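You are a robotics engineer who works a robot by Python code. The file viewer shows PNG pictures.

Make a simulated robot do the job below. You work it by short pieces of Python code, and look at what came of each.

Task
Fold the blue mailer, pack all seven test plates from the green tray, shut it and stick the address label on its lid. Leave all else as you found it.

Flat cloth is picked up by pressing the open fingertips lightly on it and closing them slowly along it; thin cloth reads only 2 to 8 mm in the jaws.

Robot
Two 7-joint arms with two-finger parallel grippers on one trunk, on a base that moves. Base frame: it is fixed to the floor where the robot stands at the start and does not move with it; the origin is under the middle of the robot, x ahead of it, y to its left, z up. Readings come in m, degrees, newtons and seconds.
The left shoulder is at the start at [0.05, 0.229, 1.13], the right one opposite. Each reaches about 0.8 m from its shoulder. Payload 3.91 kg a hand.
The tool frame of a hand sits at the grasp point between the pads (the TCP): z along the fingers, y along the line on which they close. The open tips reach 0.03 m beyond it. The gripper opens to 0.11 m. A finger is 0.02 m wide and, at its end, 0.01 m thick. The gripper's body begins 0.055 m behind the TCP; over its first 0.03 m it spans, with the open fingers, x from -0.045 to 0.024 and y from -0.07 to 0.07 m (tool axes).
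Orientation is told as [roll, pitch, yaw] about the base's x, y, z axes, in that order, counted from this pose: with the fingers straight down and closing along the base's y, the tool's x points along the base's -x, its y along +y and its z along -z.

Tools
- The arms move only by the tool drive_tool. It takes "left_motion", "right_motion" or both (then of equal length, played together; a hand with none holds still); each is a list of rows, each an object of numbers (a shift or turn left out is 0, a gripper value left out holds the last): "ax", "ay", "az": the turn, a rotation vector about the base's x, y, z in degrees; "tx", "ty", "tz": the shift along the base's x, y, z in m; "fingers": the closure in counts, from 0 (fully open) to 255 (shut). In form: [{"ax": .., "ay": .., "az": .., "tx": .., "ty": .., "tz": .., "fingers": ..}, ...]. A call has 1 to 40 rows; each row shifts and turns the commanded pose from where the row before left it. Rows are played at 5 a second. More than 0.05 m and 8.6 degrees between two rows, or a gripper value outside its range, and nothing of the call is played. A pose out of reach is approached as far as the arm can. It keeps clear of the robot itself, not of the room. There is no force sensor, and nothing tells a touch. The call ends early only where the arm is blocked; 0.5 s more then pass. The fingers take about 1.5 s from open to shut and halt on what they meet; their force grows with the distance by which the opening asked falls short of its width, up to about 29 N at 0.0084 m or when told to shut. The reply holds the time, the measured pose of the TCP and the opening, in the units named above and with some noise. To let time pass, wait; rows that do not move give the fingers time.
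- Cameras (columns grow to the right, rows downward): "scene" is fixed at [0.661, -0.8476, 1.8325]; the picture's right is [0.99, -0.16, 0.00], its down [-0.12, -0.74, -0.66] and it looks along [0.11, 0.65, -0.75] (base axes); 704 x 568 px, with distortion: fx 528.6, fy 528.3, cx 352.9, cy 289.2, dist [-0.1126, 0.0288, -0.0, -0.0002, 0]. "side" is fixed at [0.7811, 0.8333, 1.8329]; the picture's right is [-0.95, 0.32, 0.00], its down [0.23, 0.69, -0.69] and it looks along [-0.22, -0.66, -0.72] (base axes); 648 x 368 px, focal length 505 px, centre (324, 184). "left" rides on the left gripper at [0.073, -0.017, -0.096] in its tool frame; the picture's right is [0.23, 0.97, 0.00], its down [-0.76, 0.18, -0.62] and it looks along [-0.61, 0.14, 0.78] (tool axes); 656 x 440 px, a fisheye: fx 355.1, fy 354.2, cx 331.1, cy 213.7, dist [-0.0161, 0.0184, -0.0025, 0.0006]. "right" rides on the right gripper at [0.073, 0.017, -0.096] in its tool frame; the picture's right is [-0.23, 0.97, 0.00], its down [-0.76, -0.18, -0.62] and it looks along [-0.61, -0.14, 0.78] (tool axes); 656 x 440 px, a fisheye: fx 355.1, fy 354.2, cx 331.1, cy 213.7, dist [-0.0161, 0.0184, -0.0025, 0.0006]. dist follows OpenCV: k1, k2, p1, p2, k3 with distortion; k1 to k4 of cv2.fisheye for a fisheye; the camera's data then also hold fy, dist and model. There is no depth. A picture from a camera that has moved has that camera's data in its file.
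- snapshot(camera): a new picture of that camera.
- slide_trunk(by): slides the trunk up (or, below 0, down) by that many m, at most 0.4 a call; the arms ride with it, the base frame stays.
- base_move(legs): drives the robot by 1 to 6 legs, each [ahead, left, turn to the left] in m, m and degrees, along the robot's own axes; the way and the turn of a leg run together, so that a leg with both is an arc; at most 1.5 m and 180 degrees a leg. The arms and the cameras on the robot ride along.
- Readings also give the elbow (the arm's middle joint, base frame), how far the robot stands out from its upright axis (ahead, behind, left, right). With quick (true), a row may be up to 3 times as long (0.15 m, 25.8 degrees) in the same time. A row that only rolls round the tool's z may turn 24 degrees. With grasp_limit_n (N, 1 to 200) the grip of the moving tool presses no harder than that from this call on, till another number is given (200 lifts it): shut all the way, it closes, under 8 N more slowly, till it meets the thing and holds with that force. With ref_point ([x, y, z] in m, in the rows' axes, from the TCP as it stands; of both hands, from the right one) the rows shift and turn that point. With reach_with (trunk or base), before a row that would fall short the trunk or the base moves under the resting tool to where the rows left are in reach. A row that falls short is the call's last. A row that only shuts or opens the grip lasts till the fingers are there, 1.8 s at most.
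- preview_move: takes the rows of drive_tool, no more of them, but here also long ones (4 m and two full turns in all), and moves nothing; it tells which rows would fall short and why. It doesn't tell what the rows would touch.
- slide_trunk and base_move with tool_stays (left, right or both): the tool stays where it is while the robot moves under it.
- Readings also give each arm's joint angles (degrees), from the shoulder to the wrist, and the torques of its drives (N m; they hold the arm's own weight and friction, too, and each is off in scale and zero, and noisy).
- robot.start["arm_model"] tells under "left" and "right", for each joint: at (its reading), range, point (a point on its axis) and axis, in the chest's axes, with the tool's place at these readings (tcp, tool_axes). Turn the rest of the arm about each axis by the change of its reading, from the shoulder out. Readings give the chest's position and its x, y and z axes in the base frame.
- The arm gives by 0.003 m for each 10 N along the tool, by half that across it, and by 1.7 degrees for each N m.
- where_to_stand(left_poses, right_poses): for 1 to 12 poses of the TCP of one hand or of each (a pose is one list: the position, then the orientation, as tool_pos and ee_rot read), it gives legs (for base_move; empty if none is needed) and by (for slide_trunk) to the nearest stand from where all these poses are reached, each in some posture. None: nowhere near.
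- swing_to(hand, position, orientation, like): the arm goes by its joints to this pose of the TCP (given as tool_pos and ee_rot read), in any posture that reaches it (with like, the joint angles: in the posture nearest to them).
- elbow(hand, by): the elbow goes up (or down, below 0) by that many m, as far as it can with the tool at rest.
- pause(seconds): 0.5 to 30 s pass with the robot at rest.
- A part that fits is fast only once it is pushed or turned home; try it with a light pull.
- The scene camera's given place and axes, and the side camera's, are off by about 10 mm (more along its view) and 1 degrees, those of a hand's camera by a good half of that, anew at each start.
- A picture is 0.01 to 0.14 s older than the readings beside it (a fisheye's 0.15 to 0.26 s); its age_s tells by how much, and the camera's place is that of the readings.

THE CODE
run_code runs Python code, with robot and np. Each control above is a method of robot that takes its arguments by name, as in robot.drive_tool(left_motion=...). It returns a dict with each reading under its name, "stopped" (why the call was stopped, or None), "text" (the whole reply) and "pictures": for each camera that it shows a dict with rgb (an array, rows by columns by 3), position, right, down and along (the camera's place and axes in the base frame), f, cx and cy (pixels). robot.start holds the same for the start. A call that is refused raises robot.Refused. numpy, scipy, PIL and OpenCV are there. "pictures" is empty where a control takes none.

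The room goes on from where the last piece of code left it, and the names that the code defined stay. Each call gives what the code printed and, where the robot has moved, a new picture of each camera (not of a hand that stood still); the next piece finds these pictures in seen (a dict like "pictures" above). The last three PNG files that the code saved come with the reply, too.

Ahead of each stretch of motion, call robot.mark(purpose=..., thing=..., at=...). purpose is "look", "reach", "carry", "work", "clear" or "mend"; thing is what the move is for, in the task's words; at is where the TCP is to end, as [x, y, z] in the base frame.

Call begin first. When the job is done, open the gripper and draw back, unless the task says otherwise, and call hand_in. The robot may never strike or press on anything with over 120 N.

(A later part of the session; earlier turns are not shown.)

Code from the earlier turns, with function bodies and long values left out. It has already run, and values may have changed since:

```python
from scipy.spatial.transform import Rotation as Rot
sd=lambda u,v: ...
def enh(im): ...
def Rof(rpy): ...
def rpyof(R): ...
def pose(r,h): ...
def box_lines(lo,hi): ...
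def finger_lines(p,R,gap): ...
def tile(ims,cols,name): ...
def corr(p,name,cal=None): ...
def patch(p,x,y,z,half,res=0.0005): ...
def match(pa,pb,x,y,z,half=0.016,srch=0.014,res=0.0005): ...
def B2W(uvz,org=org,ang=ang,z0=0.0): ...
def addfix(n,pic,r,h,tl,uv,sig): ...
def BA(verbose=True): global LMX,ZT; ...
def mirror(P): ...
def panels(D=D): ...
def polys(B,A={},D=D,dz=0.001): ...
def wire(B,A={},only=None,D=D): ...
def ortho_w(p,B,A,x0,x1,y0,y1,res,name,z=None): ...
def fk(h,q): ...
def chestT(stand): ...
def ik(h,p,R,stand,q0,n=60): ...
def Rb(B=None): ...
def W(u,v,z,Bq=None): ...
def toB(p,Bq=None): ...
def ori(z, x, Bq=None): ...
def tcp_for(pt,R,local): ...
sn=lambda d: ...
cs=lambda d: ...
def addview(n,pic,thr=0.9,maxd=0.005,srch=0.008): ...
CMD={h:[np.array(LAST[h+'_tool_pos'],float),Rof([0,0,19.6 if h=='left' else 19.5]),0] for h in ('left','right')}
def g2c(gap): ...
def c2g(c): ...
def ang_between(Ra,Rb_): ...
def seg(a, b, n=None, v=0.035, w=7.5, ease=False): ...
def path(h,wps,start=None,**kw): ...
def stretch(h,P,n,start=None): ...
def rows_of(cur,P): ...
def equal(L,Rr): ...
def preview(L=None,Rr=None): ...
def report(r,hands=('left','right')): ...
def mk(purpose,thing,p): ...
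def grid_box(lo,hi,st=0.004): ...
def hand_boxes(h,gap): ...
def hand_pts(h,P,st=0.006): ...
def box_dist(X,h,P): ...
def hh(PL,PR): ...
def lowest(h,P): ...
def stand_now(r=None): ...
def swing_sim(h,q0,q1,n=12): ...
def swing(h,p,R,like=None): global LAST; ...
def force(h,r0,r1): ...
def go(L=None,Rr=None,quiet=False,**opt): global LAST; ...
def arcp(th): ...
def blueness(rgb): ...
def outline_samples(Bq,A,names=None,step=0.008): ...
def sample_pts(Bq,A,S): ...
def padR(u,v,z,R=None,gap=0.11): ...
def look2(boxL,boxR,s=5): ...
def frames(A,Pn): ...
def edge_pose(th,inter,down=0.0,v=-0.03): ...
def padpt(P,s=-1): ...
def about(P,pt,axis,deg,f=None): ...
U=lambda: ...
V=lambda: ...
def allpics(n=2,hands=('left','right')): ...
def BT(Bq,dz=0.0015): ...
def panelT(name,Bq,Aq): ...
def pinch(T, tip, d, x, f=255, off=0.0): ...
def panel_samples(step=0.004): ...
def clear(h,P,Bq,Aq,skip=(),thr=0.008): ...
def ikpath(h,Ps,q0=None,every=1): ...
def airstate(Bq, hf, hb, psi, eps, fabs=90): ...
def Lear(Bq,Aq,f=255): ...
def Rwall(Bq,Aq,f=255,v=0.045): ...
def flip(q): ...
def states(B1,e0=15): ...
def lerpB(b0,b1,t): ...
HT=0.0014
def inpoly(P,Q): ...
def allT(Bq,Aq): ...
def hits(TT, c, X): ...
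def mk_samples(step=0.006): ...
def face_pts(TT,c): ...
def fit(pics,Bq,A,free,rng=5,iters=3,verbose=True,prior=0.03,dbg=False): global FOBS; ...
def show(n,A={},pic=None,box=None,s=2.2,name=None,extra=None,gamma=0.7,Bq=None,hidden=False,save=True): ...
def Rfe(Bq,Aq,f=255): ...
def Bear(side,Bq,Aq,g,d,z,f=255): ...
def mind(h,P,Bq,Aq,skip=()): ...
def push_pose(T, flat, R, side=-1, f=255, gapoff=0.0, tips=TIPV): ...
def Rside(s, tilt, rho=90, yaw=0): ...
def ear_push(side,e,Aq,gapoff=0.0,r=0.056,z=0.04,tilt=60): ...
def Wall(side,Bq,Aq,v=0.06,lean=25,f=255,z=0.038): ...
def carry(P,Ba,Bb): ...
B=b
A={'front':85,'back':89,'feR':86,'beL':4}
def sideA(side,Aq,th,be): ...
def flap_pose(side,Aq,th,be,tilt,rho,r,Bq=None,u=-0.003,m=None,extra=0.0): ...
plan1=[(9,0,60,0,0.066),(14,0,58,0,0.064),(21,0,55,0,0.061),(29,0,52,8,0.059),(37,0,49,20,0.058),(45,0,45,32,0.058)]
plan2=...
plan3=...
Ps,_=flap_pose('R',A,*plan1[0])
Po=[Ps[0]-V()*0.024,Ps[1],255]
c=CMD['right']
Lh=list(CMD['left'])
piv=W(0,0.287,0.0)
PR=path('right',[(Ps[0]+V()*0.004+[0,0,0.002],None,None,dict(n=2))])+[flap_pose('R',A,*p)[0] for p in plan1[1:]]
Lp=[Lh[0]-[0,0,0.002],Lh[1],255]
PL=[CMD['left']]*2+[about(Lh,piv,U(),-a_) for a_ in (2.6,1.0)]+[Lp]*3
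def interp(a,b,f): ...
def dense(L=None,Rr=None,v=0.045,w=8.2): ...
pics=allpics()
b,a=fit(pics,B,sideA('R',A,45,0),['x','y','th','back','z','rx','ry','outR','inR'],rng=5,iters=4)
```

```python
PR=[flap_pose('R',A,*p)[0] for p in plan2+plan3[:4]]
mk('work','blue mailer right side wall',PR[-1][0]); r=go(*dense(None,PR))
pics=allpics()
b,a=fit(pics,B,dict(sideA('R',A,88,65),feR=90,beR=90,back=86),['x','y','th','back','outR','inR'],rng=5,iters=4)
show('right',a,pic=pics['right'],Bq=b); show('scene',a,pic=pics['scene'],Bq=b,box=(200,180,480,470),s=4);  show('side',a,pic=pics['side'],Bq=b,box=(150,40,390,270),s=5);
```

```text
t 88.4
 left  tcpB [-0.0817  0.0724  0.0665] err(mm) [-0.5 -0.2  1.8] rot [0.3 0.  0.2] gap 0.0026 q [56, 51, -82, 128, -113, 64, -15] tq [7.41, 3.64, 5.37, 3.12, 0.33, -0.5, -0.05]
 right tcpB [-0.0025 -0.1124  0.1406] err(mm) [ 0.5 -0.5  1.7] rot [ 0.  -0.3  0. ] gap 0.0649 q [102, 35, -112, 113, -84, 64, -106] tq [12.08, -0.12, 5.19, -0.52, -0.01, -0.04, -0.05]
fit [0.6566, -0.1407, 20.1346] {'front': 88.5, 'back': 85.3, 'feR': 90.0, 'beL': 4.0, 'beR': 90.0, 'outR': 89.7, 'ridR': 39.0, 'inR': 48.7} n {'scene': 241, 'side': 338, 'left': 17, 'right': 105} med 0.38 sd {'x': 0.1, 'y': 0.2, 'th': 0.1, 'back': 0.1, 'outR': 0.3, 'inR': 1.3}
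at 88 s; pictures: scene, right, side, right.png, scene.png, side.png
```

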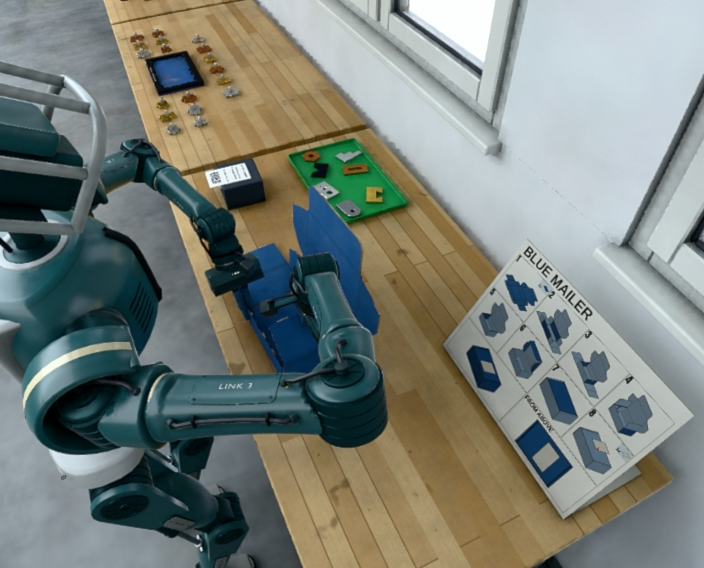

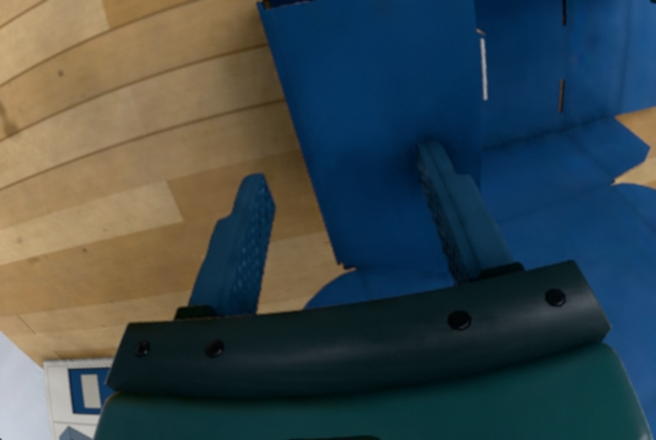

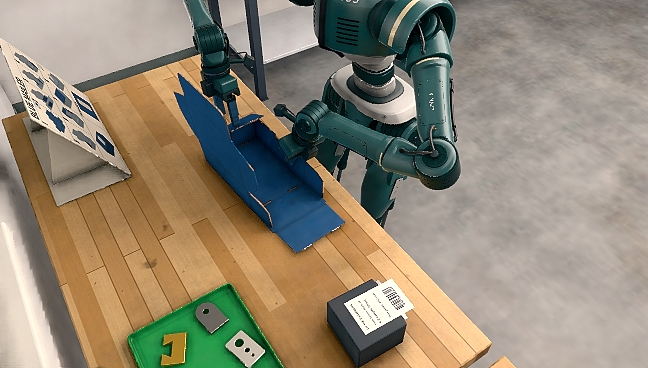

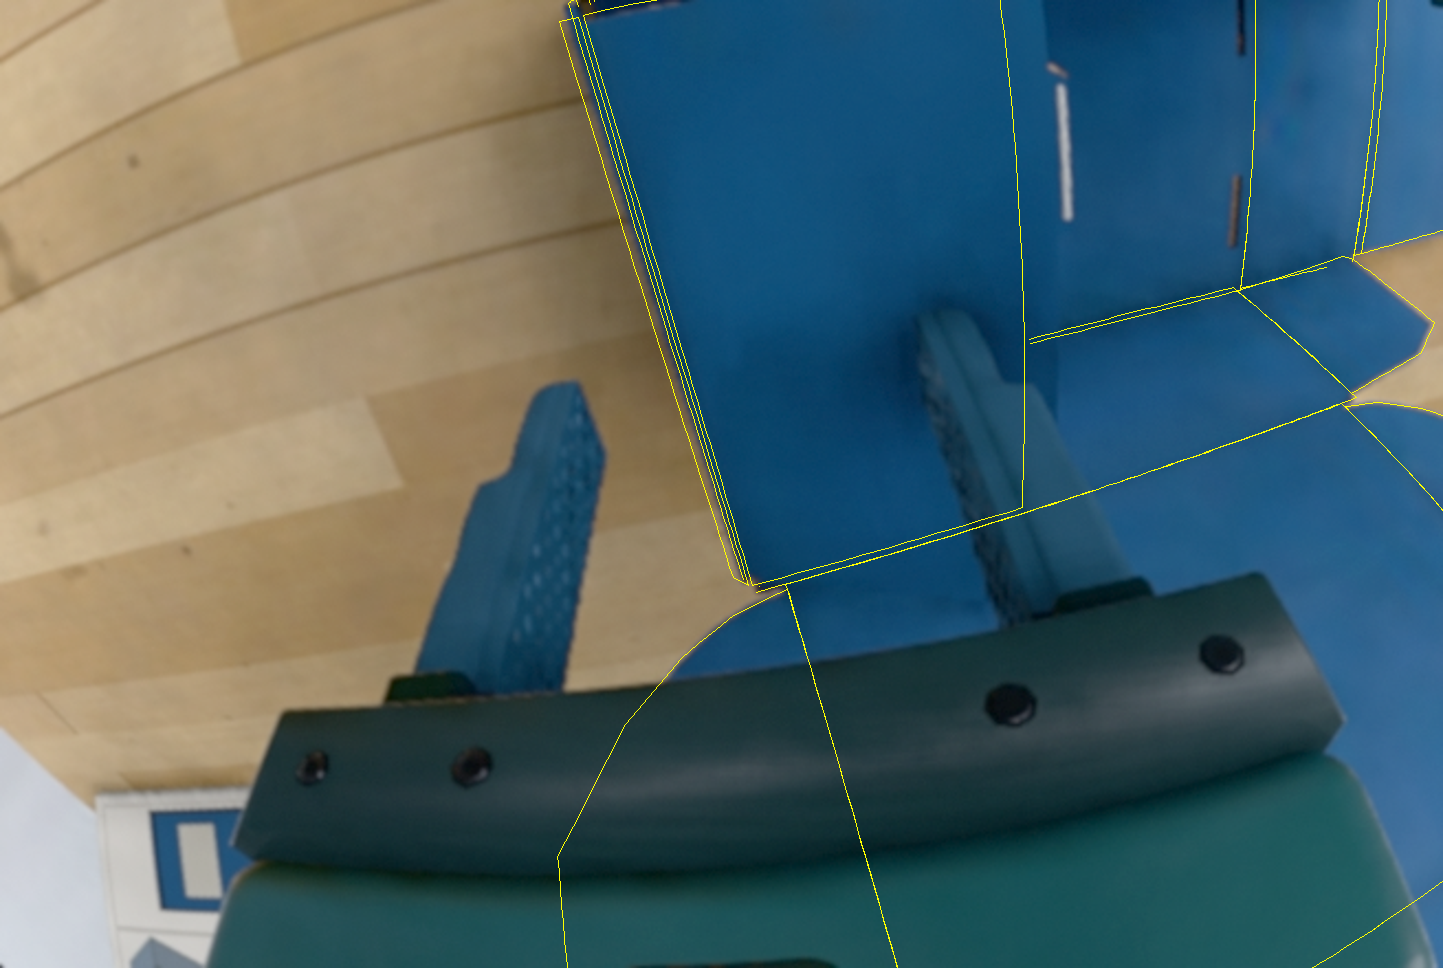

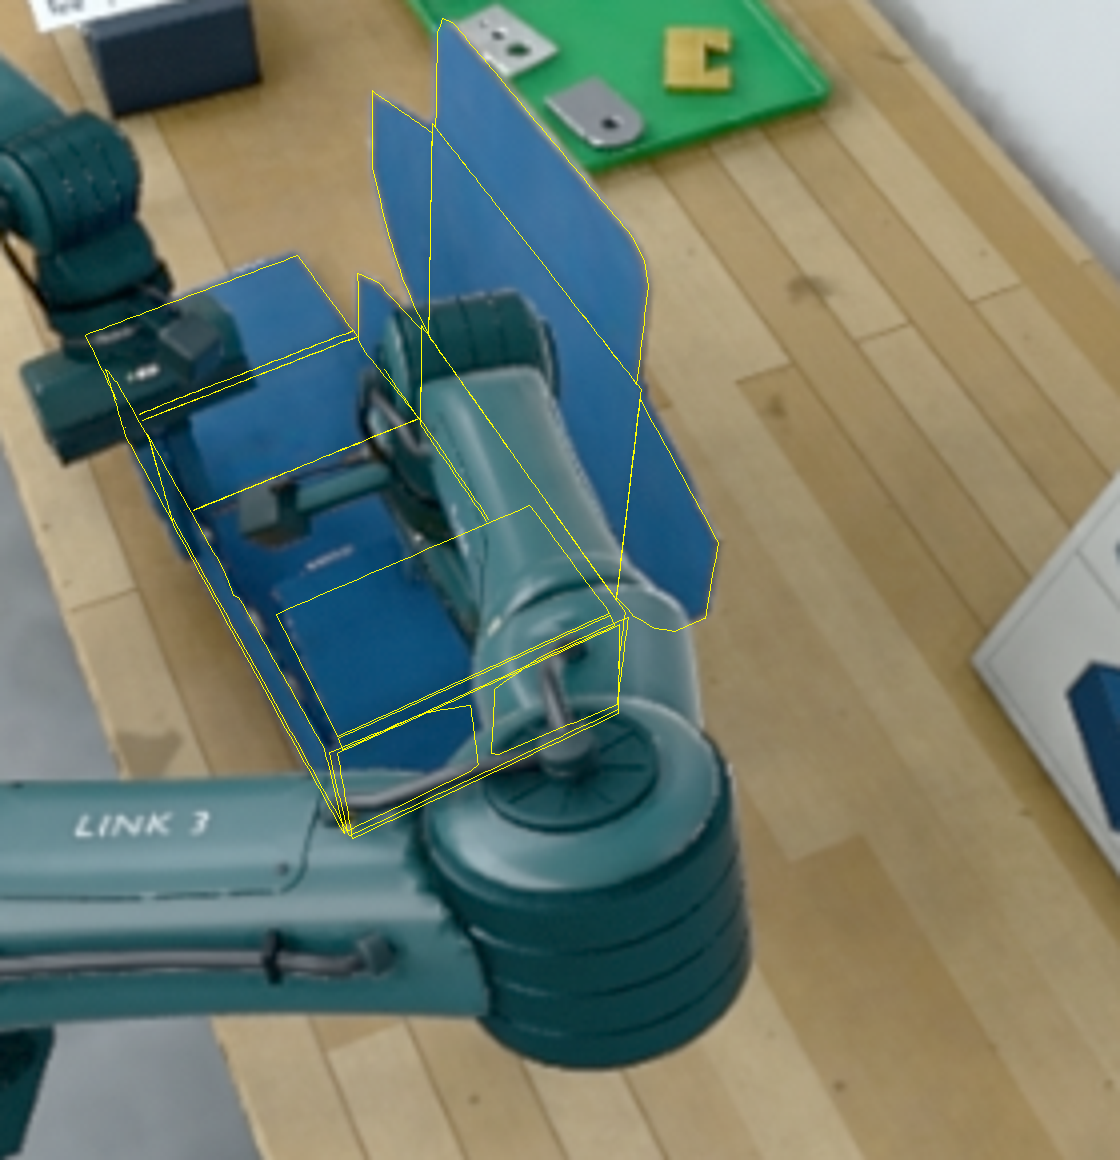

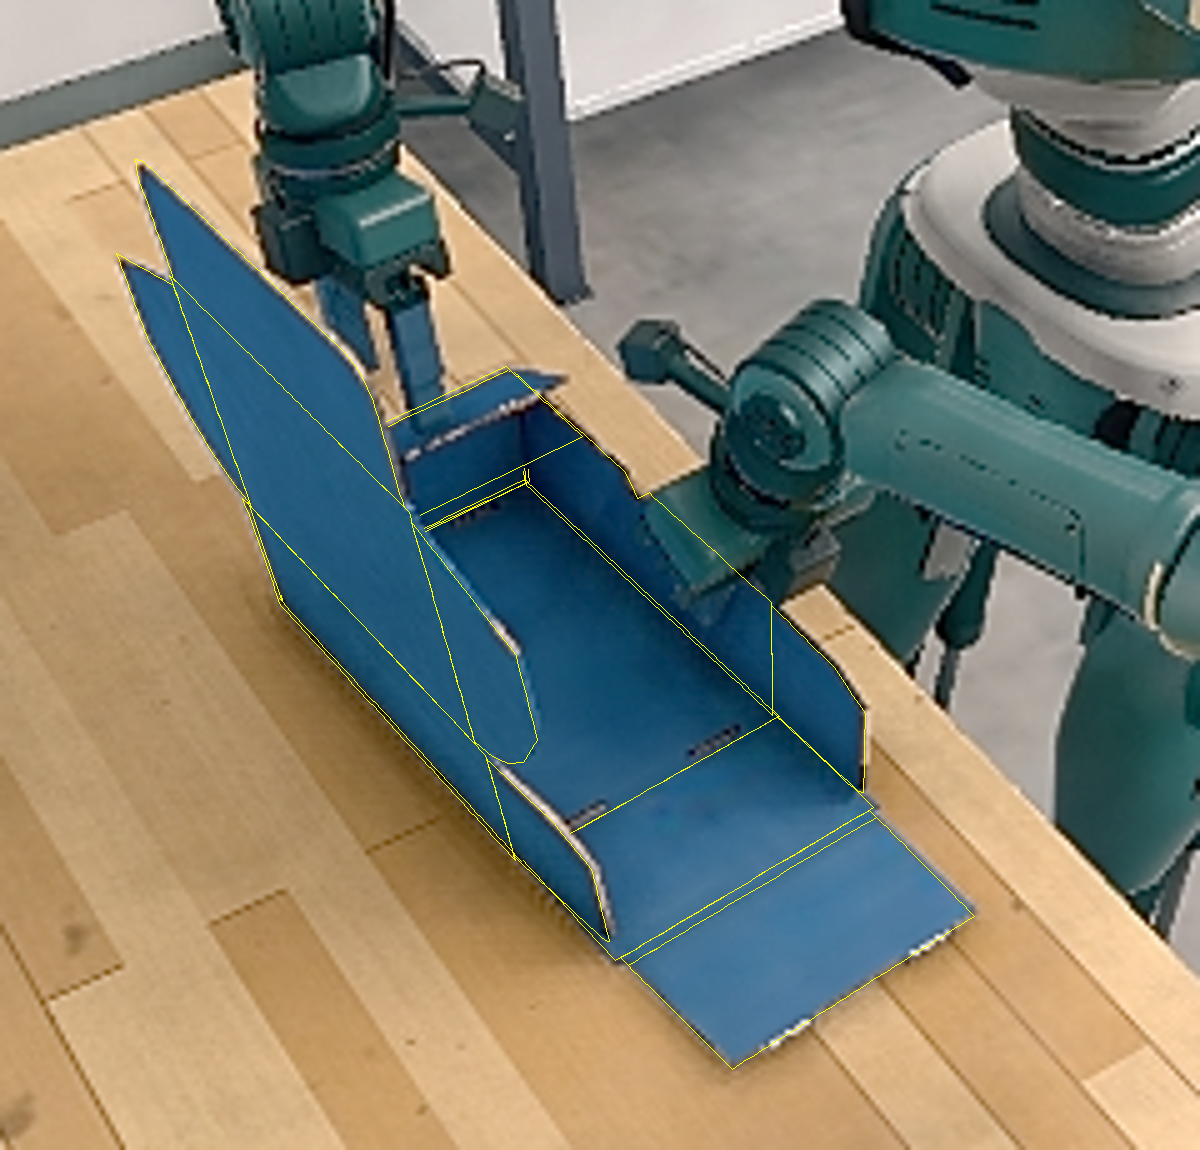

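```python
A.update(feR=90,beR=90,back=85.5)
PR=[flap_pose('R',A,*p)[0] for p in plan3[4:10]]
PR=stretch('right',PR,8)
mk('work','blue mailer right inner wall',PR[-1][0]); r=go(*dense(None,PR))
pics=allpics()
a=sideA('R',A,90,148)
show('right',a,pic=pics['right']); show('side',None,pic=pics['side'],box=(200,90,290,170),s=12);
```

```text
t 90.4
 left  tcpB [-0.0821  0.0736  0.0662] err(mm) [-0.9  1.   1.5] rot [-0.   0.   0.2] gap 0.0026 q [56, 52, -81, 129, -112, 64, -15] tq [8.18, 2.62, 5.76, 3.62, 0.29, -0.8, -0.09]
 right tcpB [-0.0023 -0.1039  0.0652] err(mm) [ 0.7 -1.   2.2] rot [-0.5 -0.   0.2] gap 0.0391 q [96, 26, -119, 107, -92, 62, -101] tq [12.02, -1.28, 5.42, -0.71, -0.04, -0.73, -0.03]
at 90 s; pictures: scene, right, side, right.png, side.png
```

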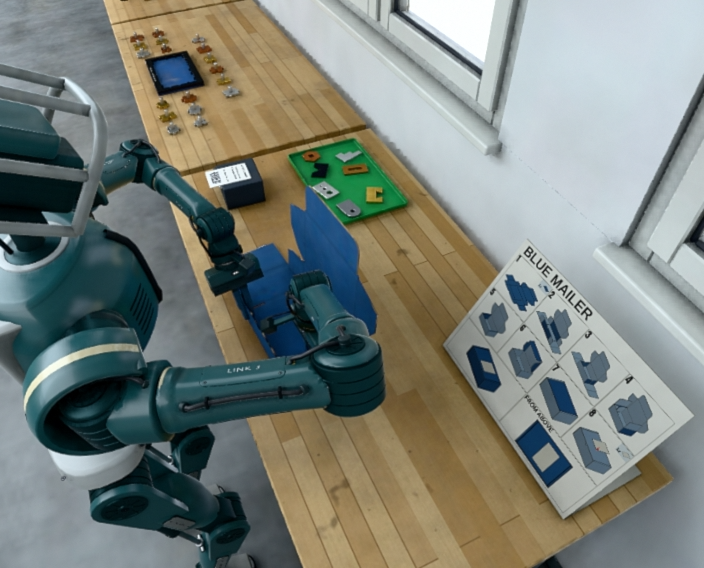

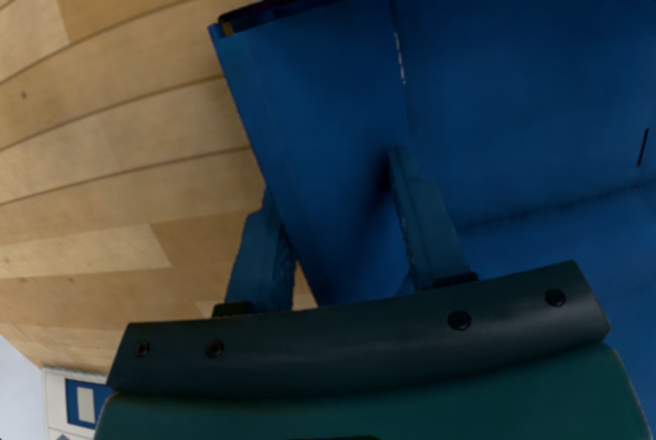

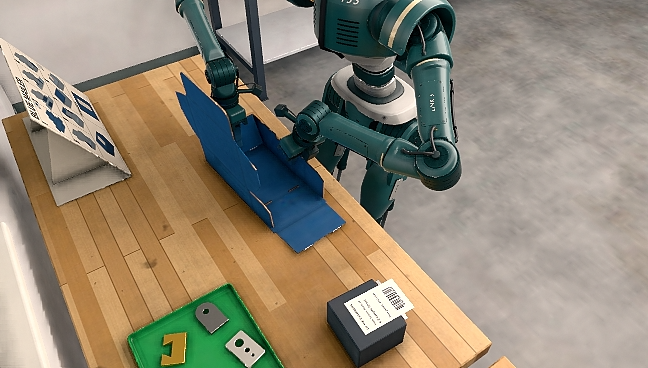

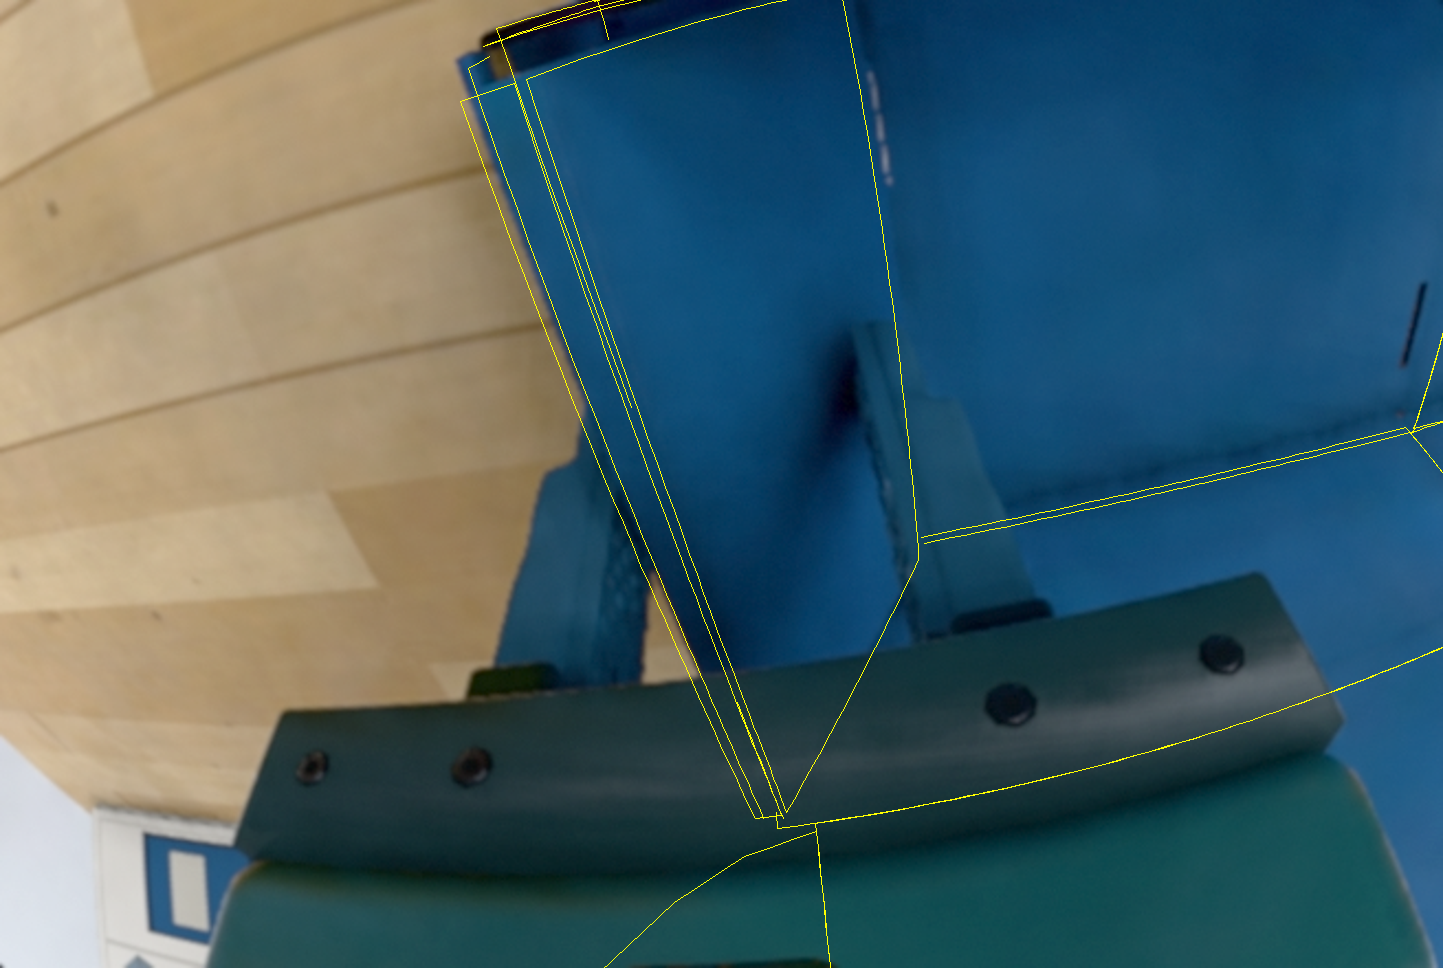

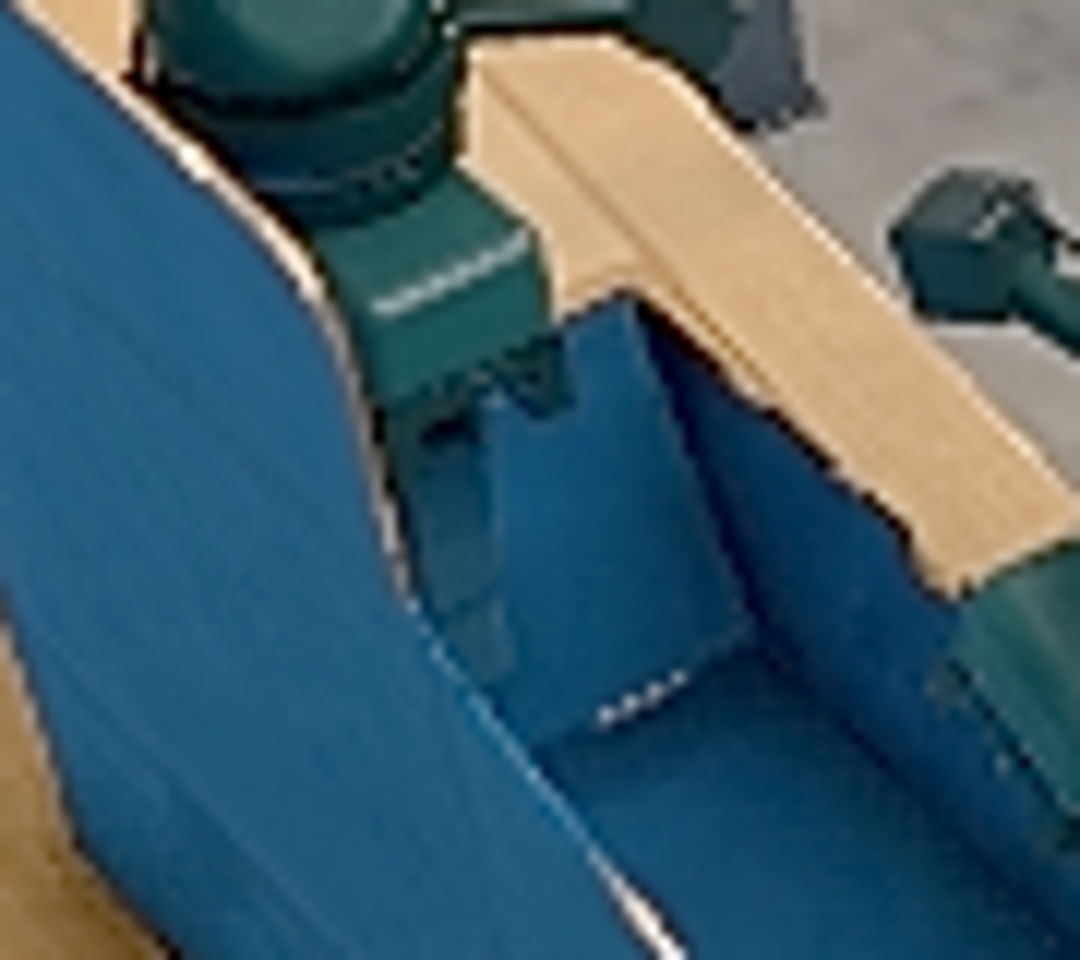

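```python
PR=[flap_pose('R',A,*p)[0] for p in [(90,156,1,90,0.059,None,-0.003,0),(90,164,1,90,0.060,None,-0.003,0),(90,172,0,90,0.061,None,-0.003,0),(90,180,0,90,0.061,None,-0.003,0)]]
PR.append([PR[-1][0],PR[-1][1],255])
mk('work','blue mailer right inner wall',PR[-1][0]); r=go(*dense(None,PR))
pics=allpics()
show('right',None,pic=pics['right'],gamma=0.55); show('side',None,pic=pics['side'],box=(200,90,290,170),s=12);
```

```text
t 91.6
 left  tcpB [-0.0823  0.0737  0.0662] err(mm) [-1.1  1.   1.5] rot [-0.1  0.1  0.1] gap 0.0026 q [56, 52, -81, 129, -112, 64, -15] tq [8.22, 2.27, 5.55, 3.64, 0.33, -0.42, -0.08]
 right tcpB [-0.0018 -0.113   0.0594] err(mm) [1.2 4.5 8.4] rot [ 1.3 -0.3  0.4] gap 0.0211 q [96, 27, -120, 108, -93, 61, -101] tq [8.19, 0.78, -1.62, -1.89, -0.54, 1.78, -0.07]
at 92 s; pictures: scene, right, side, right.png, side.png
```

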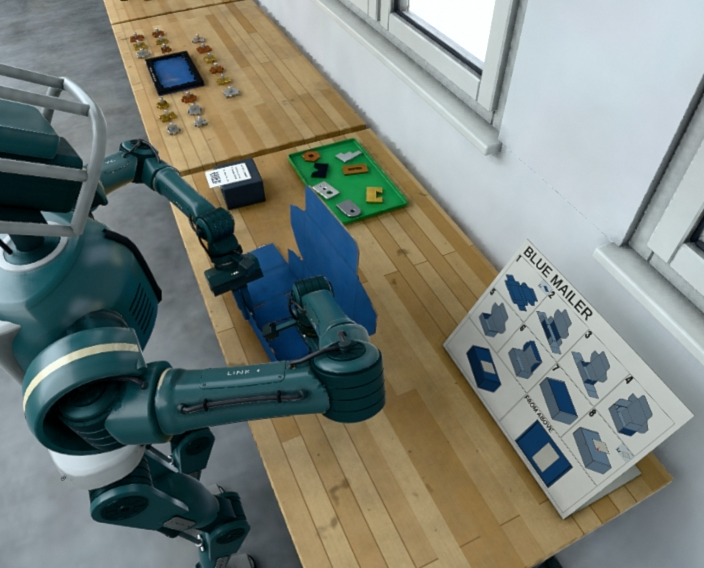

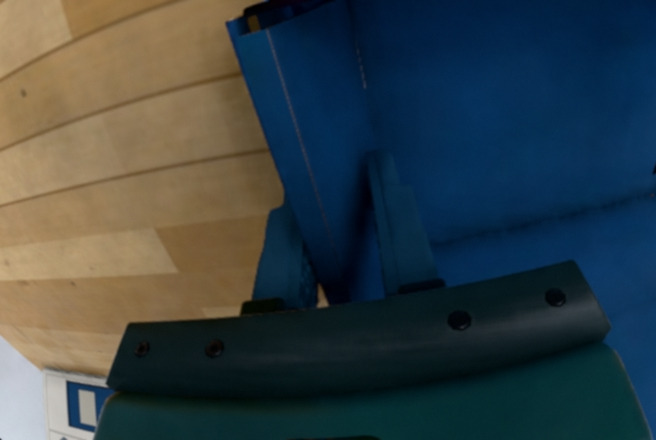

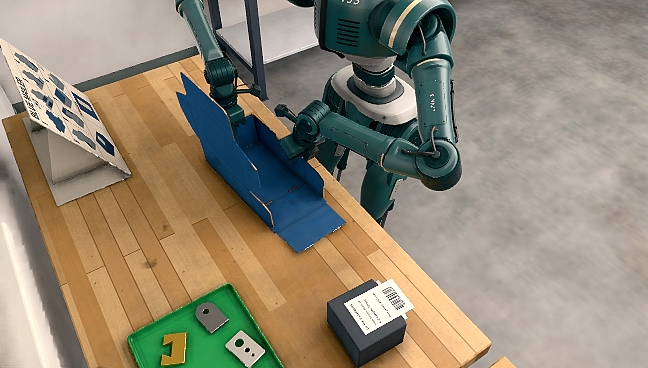

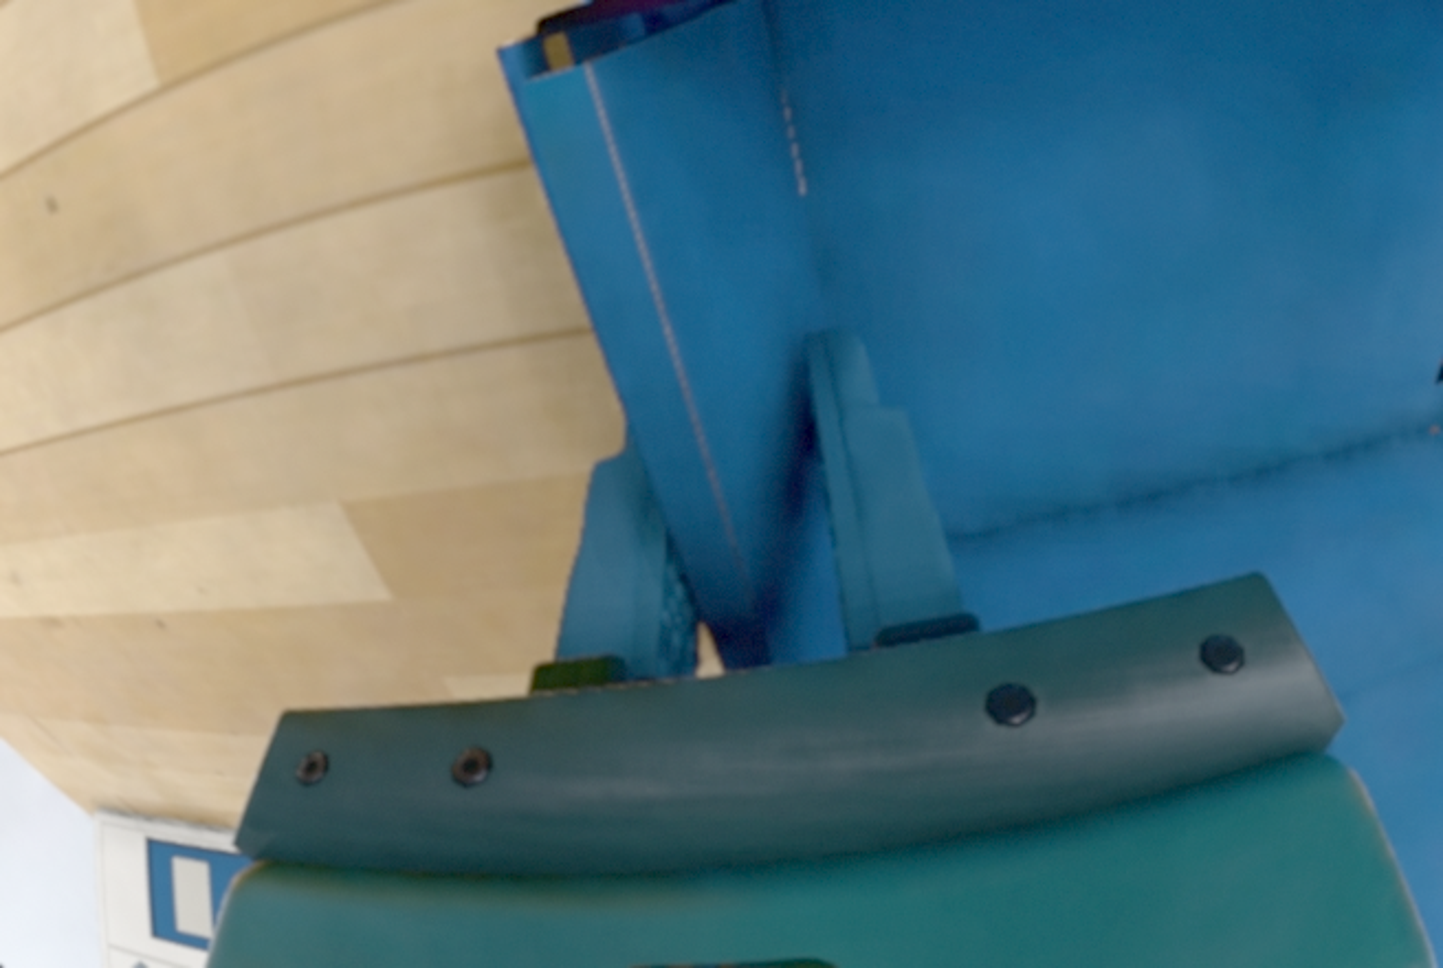

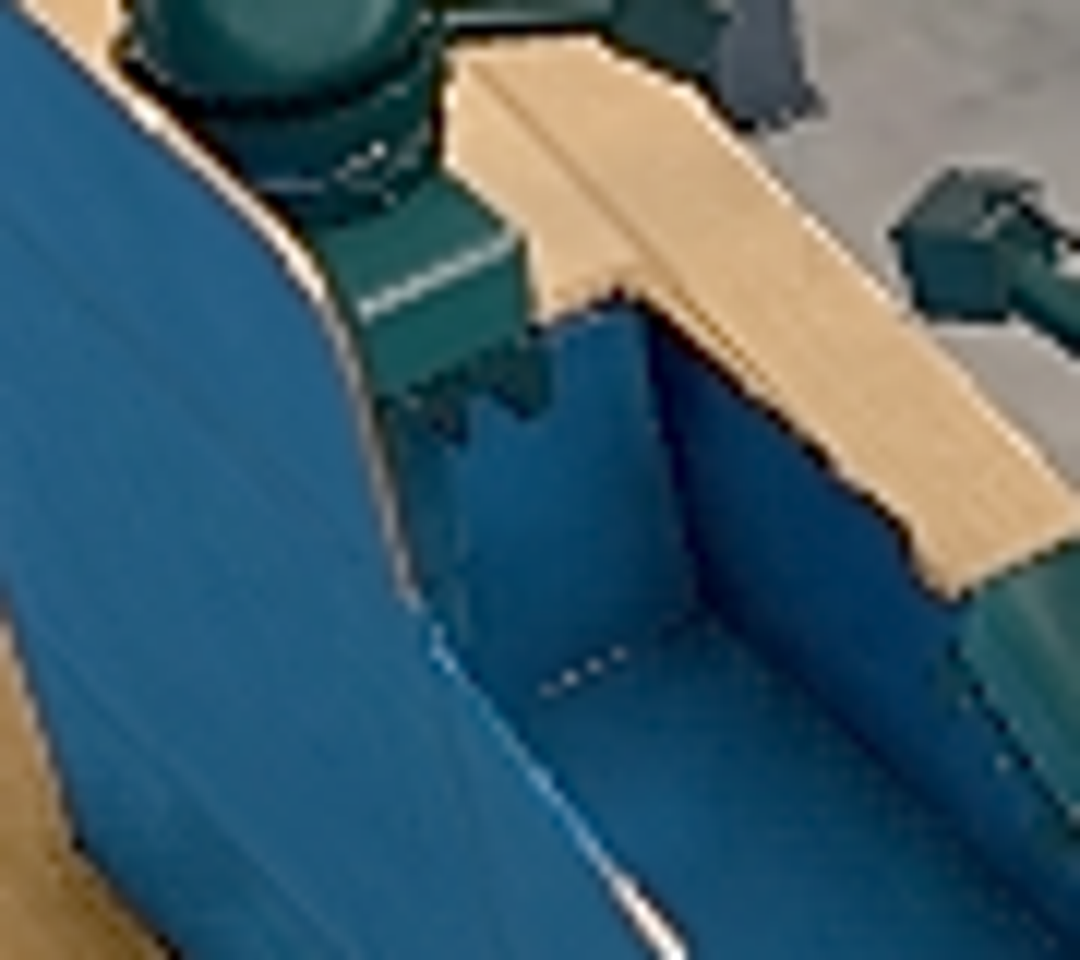

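```python
c=CMD['right']
r=go(Rr=path('right',[(c[0]+[0,0,0.0105]+V()*0.001,None,None,dict(n=2)),(None,None,None,dict(n=2))]))
pics=allpics()
show('right',None,pic=pics['right'],gamma=0.55); show('side',None,pic=pics['side'],box=(200,90,290,170),s=12);
```

```text
t 93.3
 left  tcpB [-0.0819  0.0719  0.0668] err(mm) [-0.7 -0.8  2.1] rot [-0.2  0.1  0.1] gap 0.0026 q [56, 52, -81, 129, -112, 64, -15] tq [8.08, 2.85, 5.74, 3.6, 0.09, -0.68, -0.07]
 right tcpB [-0.002  -0.1177  0.0619] err(mm) [ 1.  -1.2  0.4] rot [ 0.  -0.2  0.1] gap 0.0092 q [96, 27, -120, 108, -93, 63, -101] tq [14.17, -1.91, 5.92, 0.09, 0.32, -0.55, 0.07]
at 93 s; pictures: scene, right, side, right.png, side.png
```

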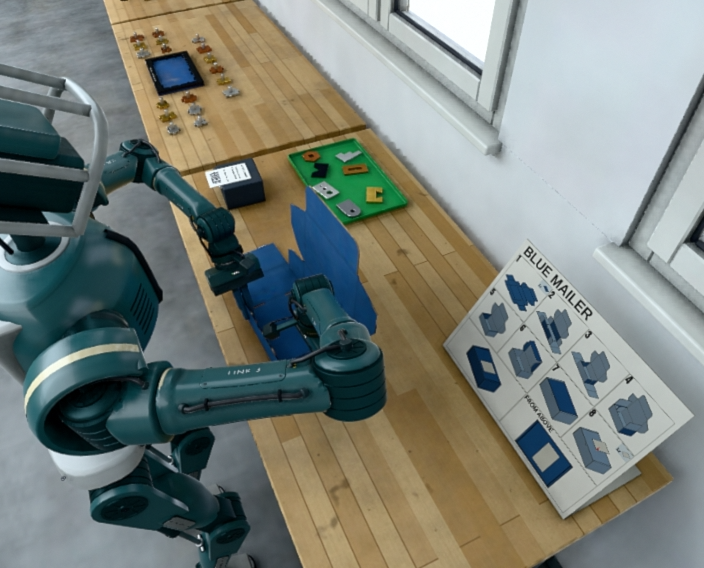

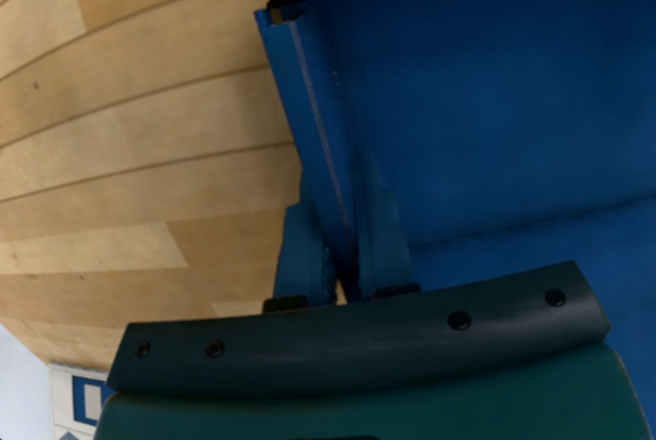

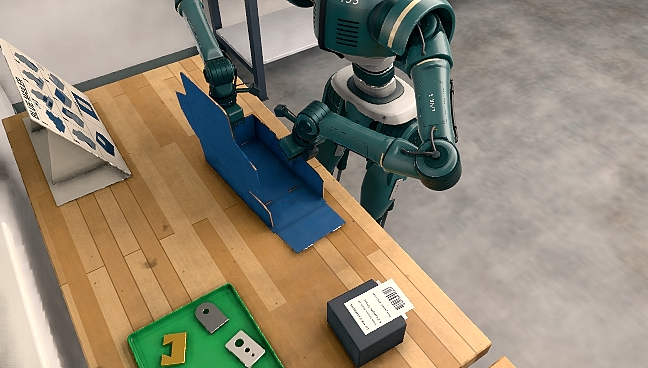

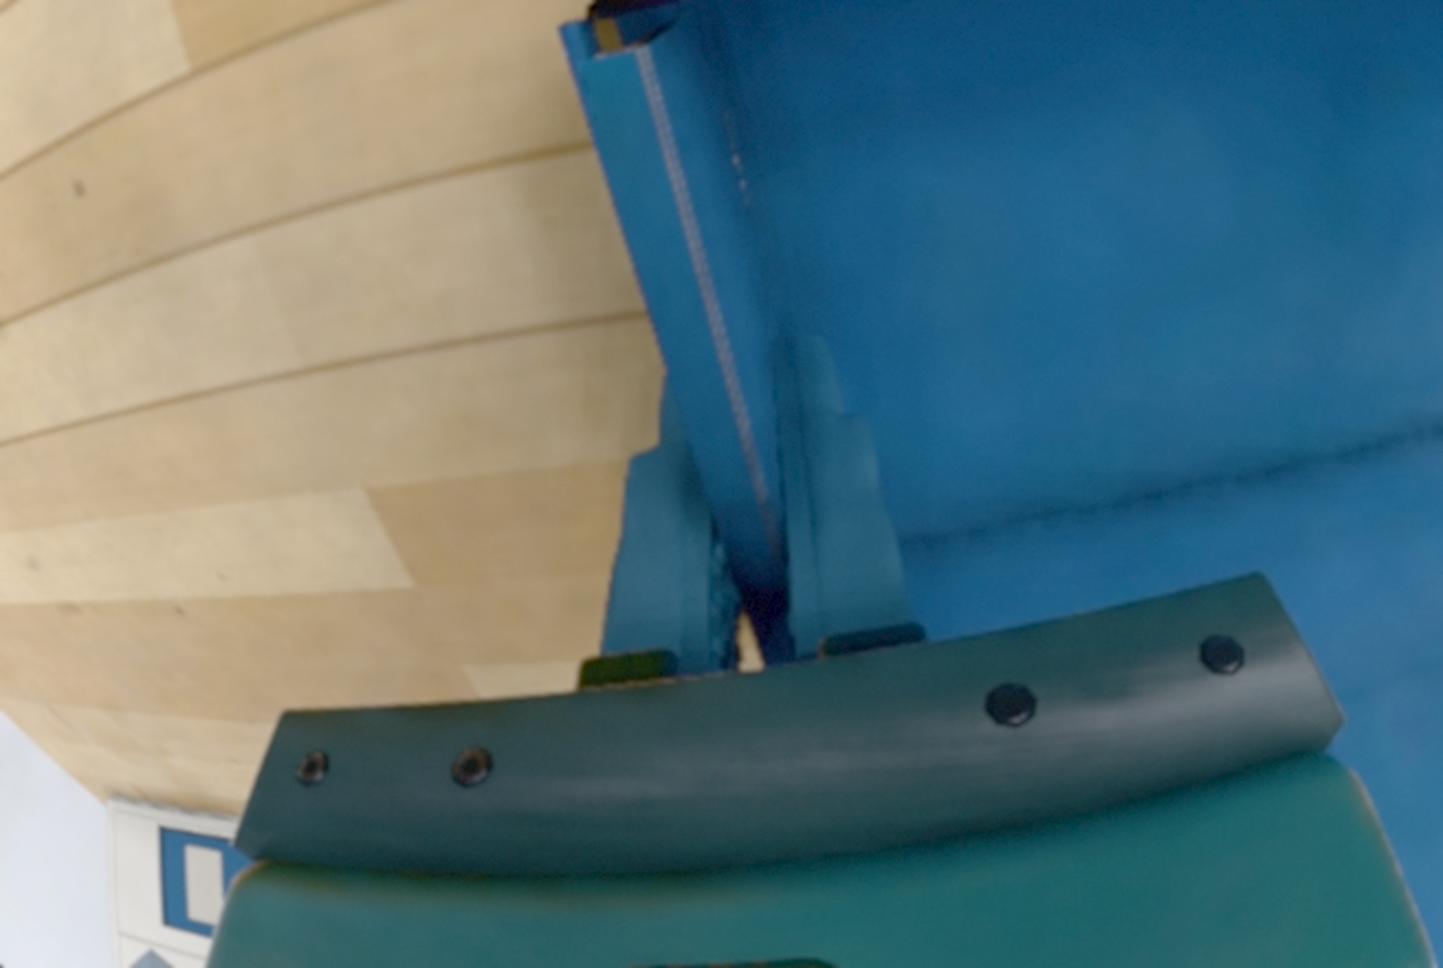

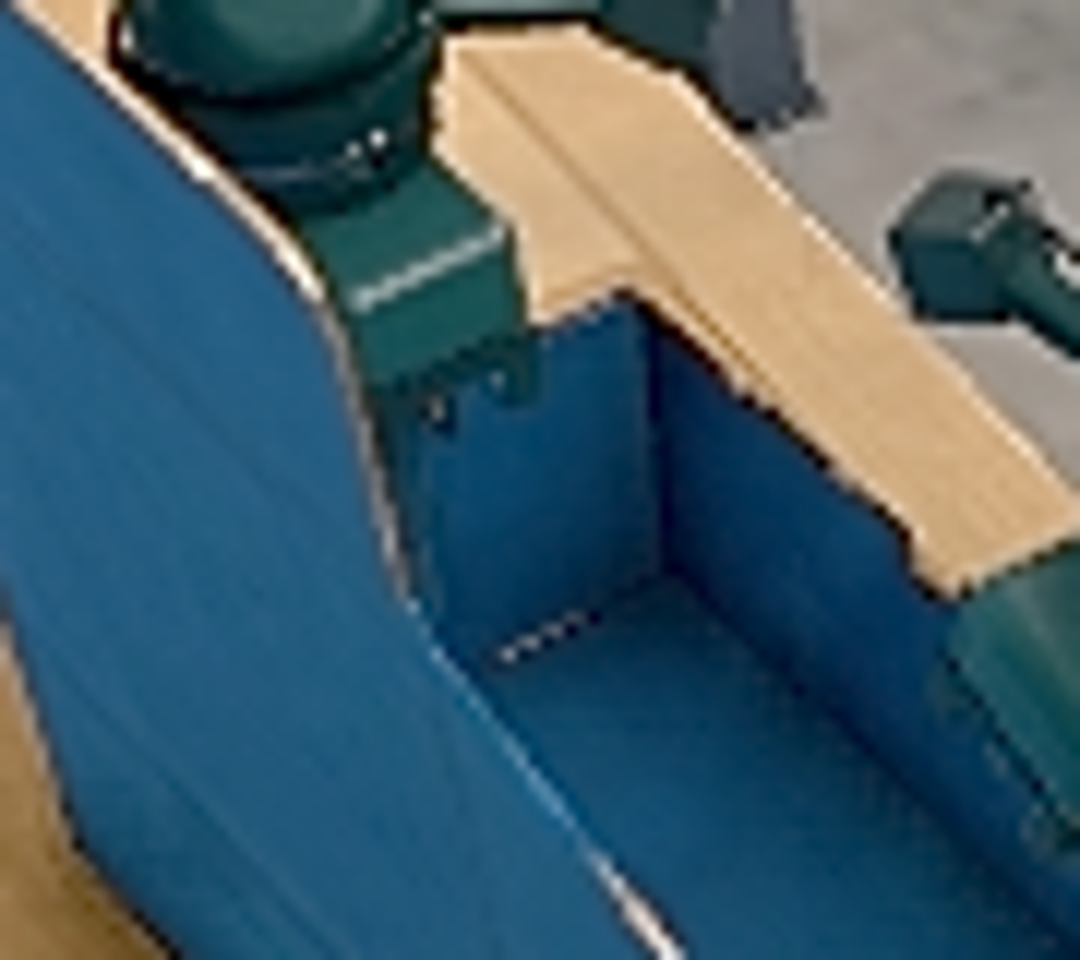

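```python
c=CMD['right']
r=go(Rr=path('right',[(c[0],None,None,dict(n=1)),(c[0]+[0,0,-0.007],None,None,dict(n=3))]),grasp_limit_n=8)
pics=allpics()
show('right',None,pic=pics['right'],gamma=0.55); show('side',None,pic=pics['side'],box=(200,90,290,170),s=12);
```

```text
t 94.8
 left  tcpB [-0.082   0.0719  0.0668] err(mm) [-0.8 -0.8  2.1] rot [-0.2  0.1  0.1] gap 0.0026 q [56, 52, -81, 129, -112, 64, -15] tq [8.13, 2.02, 5.46, 3.65, 0.26, -0.52, -0.05]
 right tcpB [-0.0021 -0.1185  0.059 ] err(mm) [ 0.9 -2.   4.5] rot [-0.4 -0.3  0.2] gap 0.0097 q [96, 27, -120, 107, -93, 63, -101] tq [10.0, -2.09, 4.01, 0.08, 0.03, -0.82, 0.08]
at 95 s; pictures: scene, side, right.png, side.png
```

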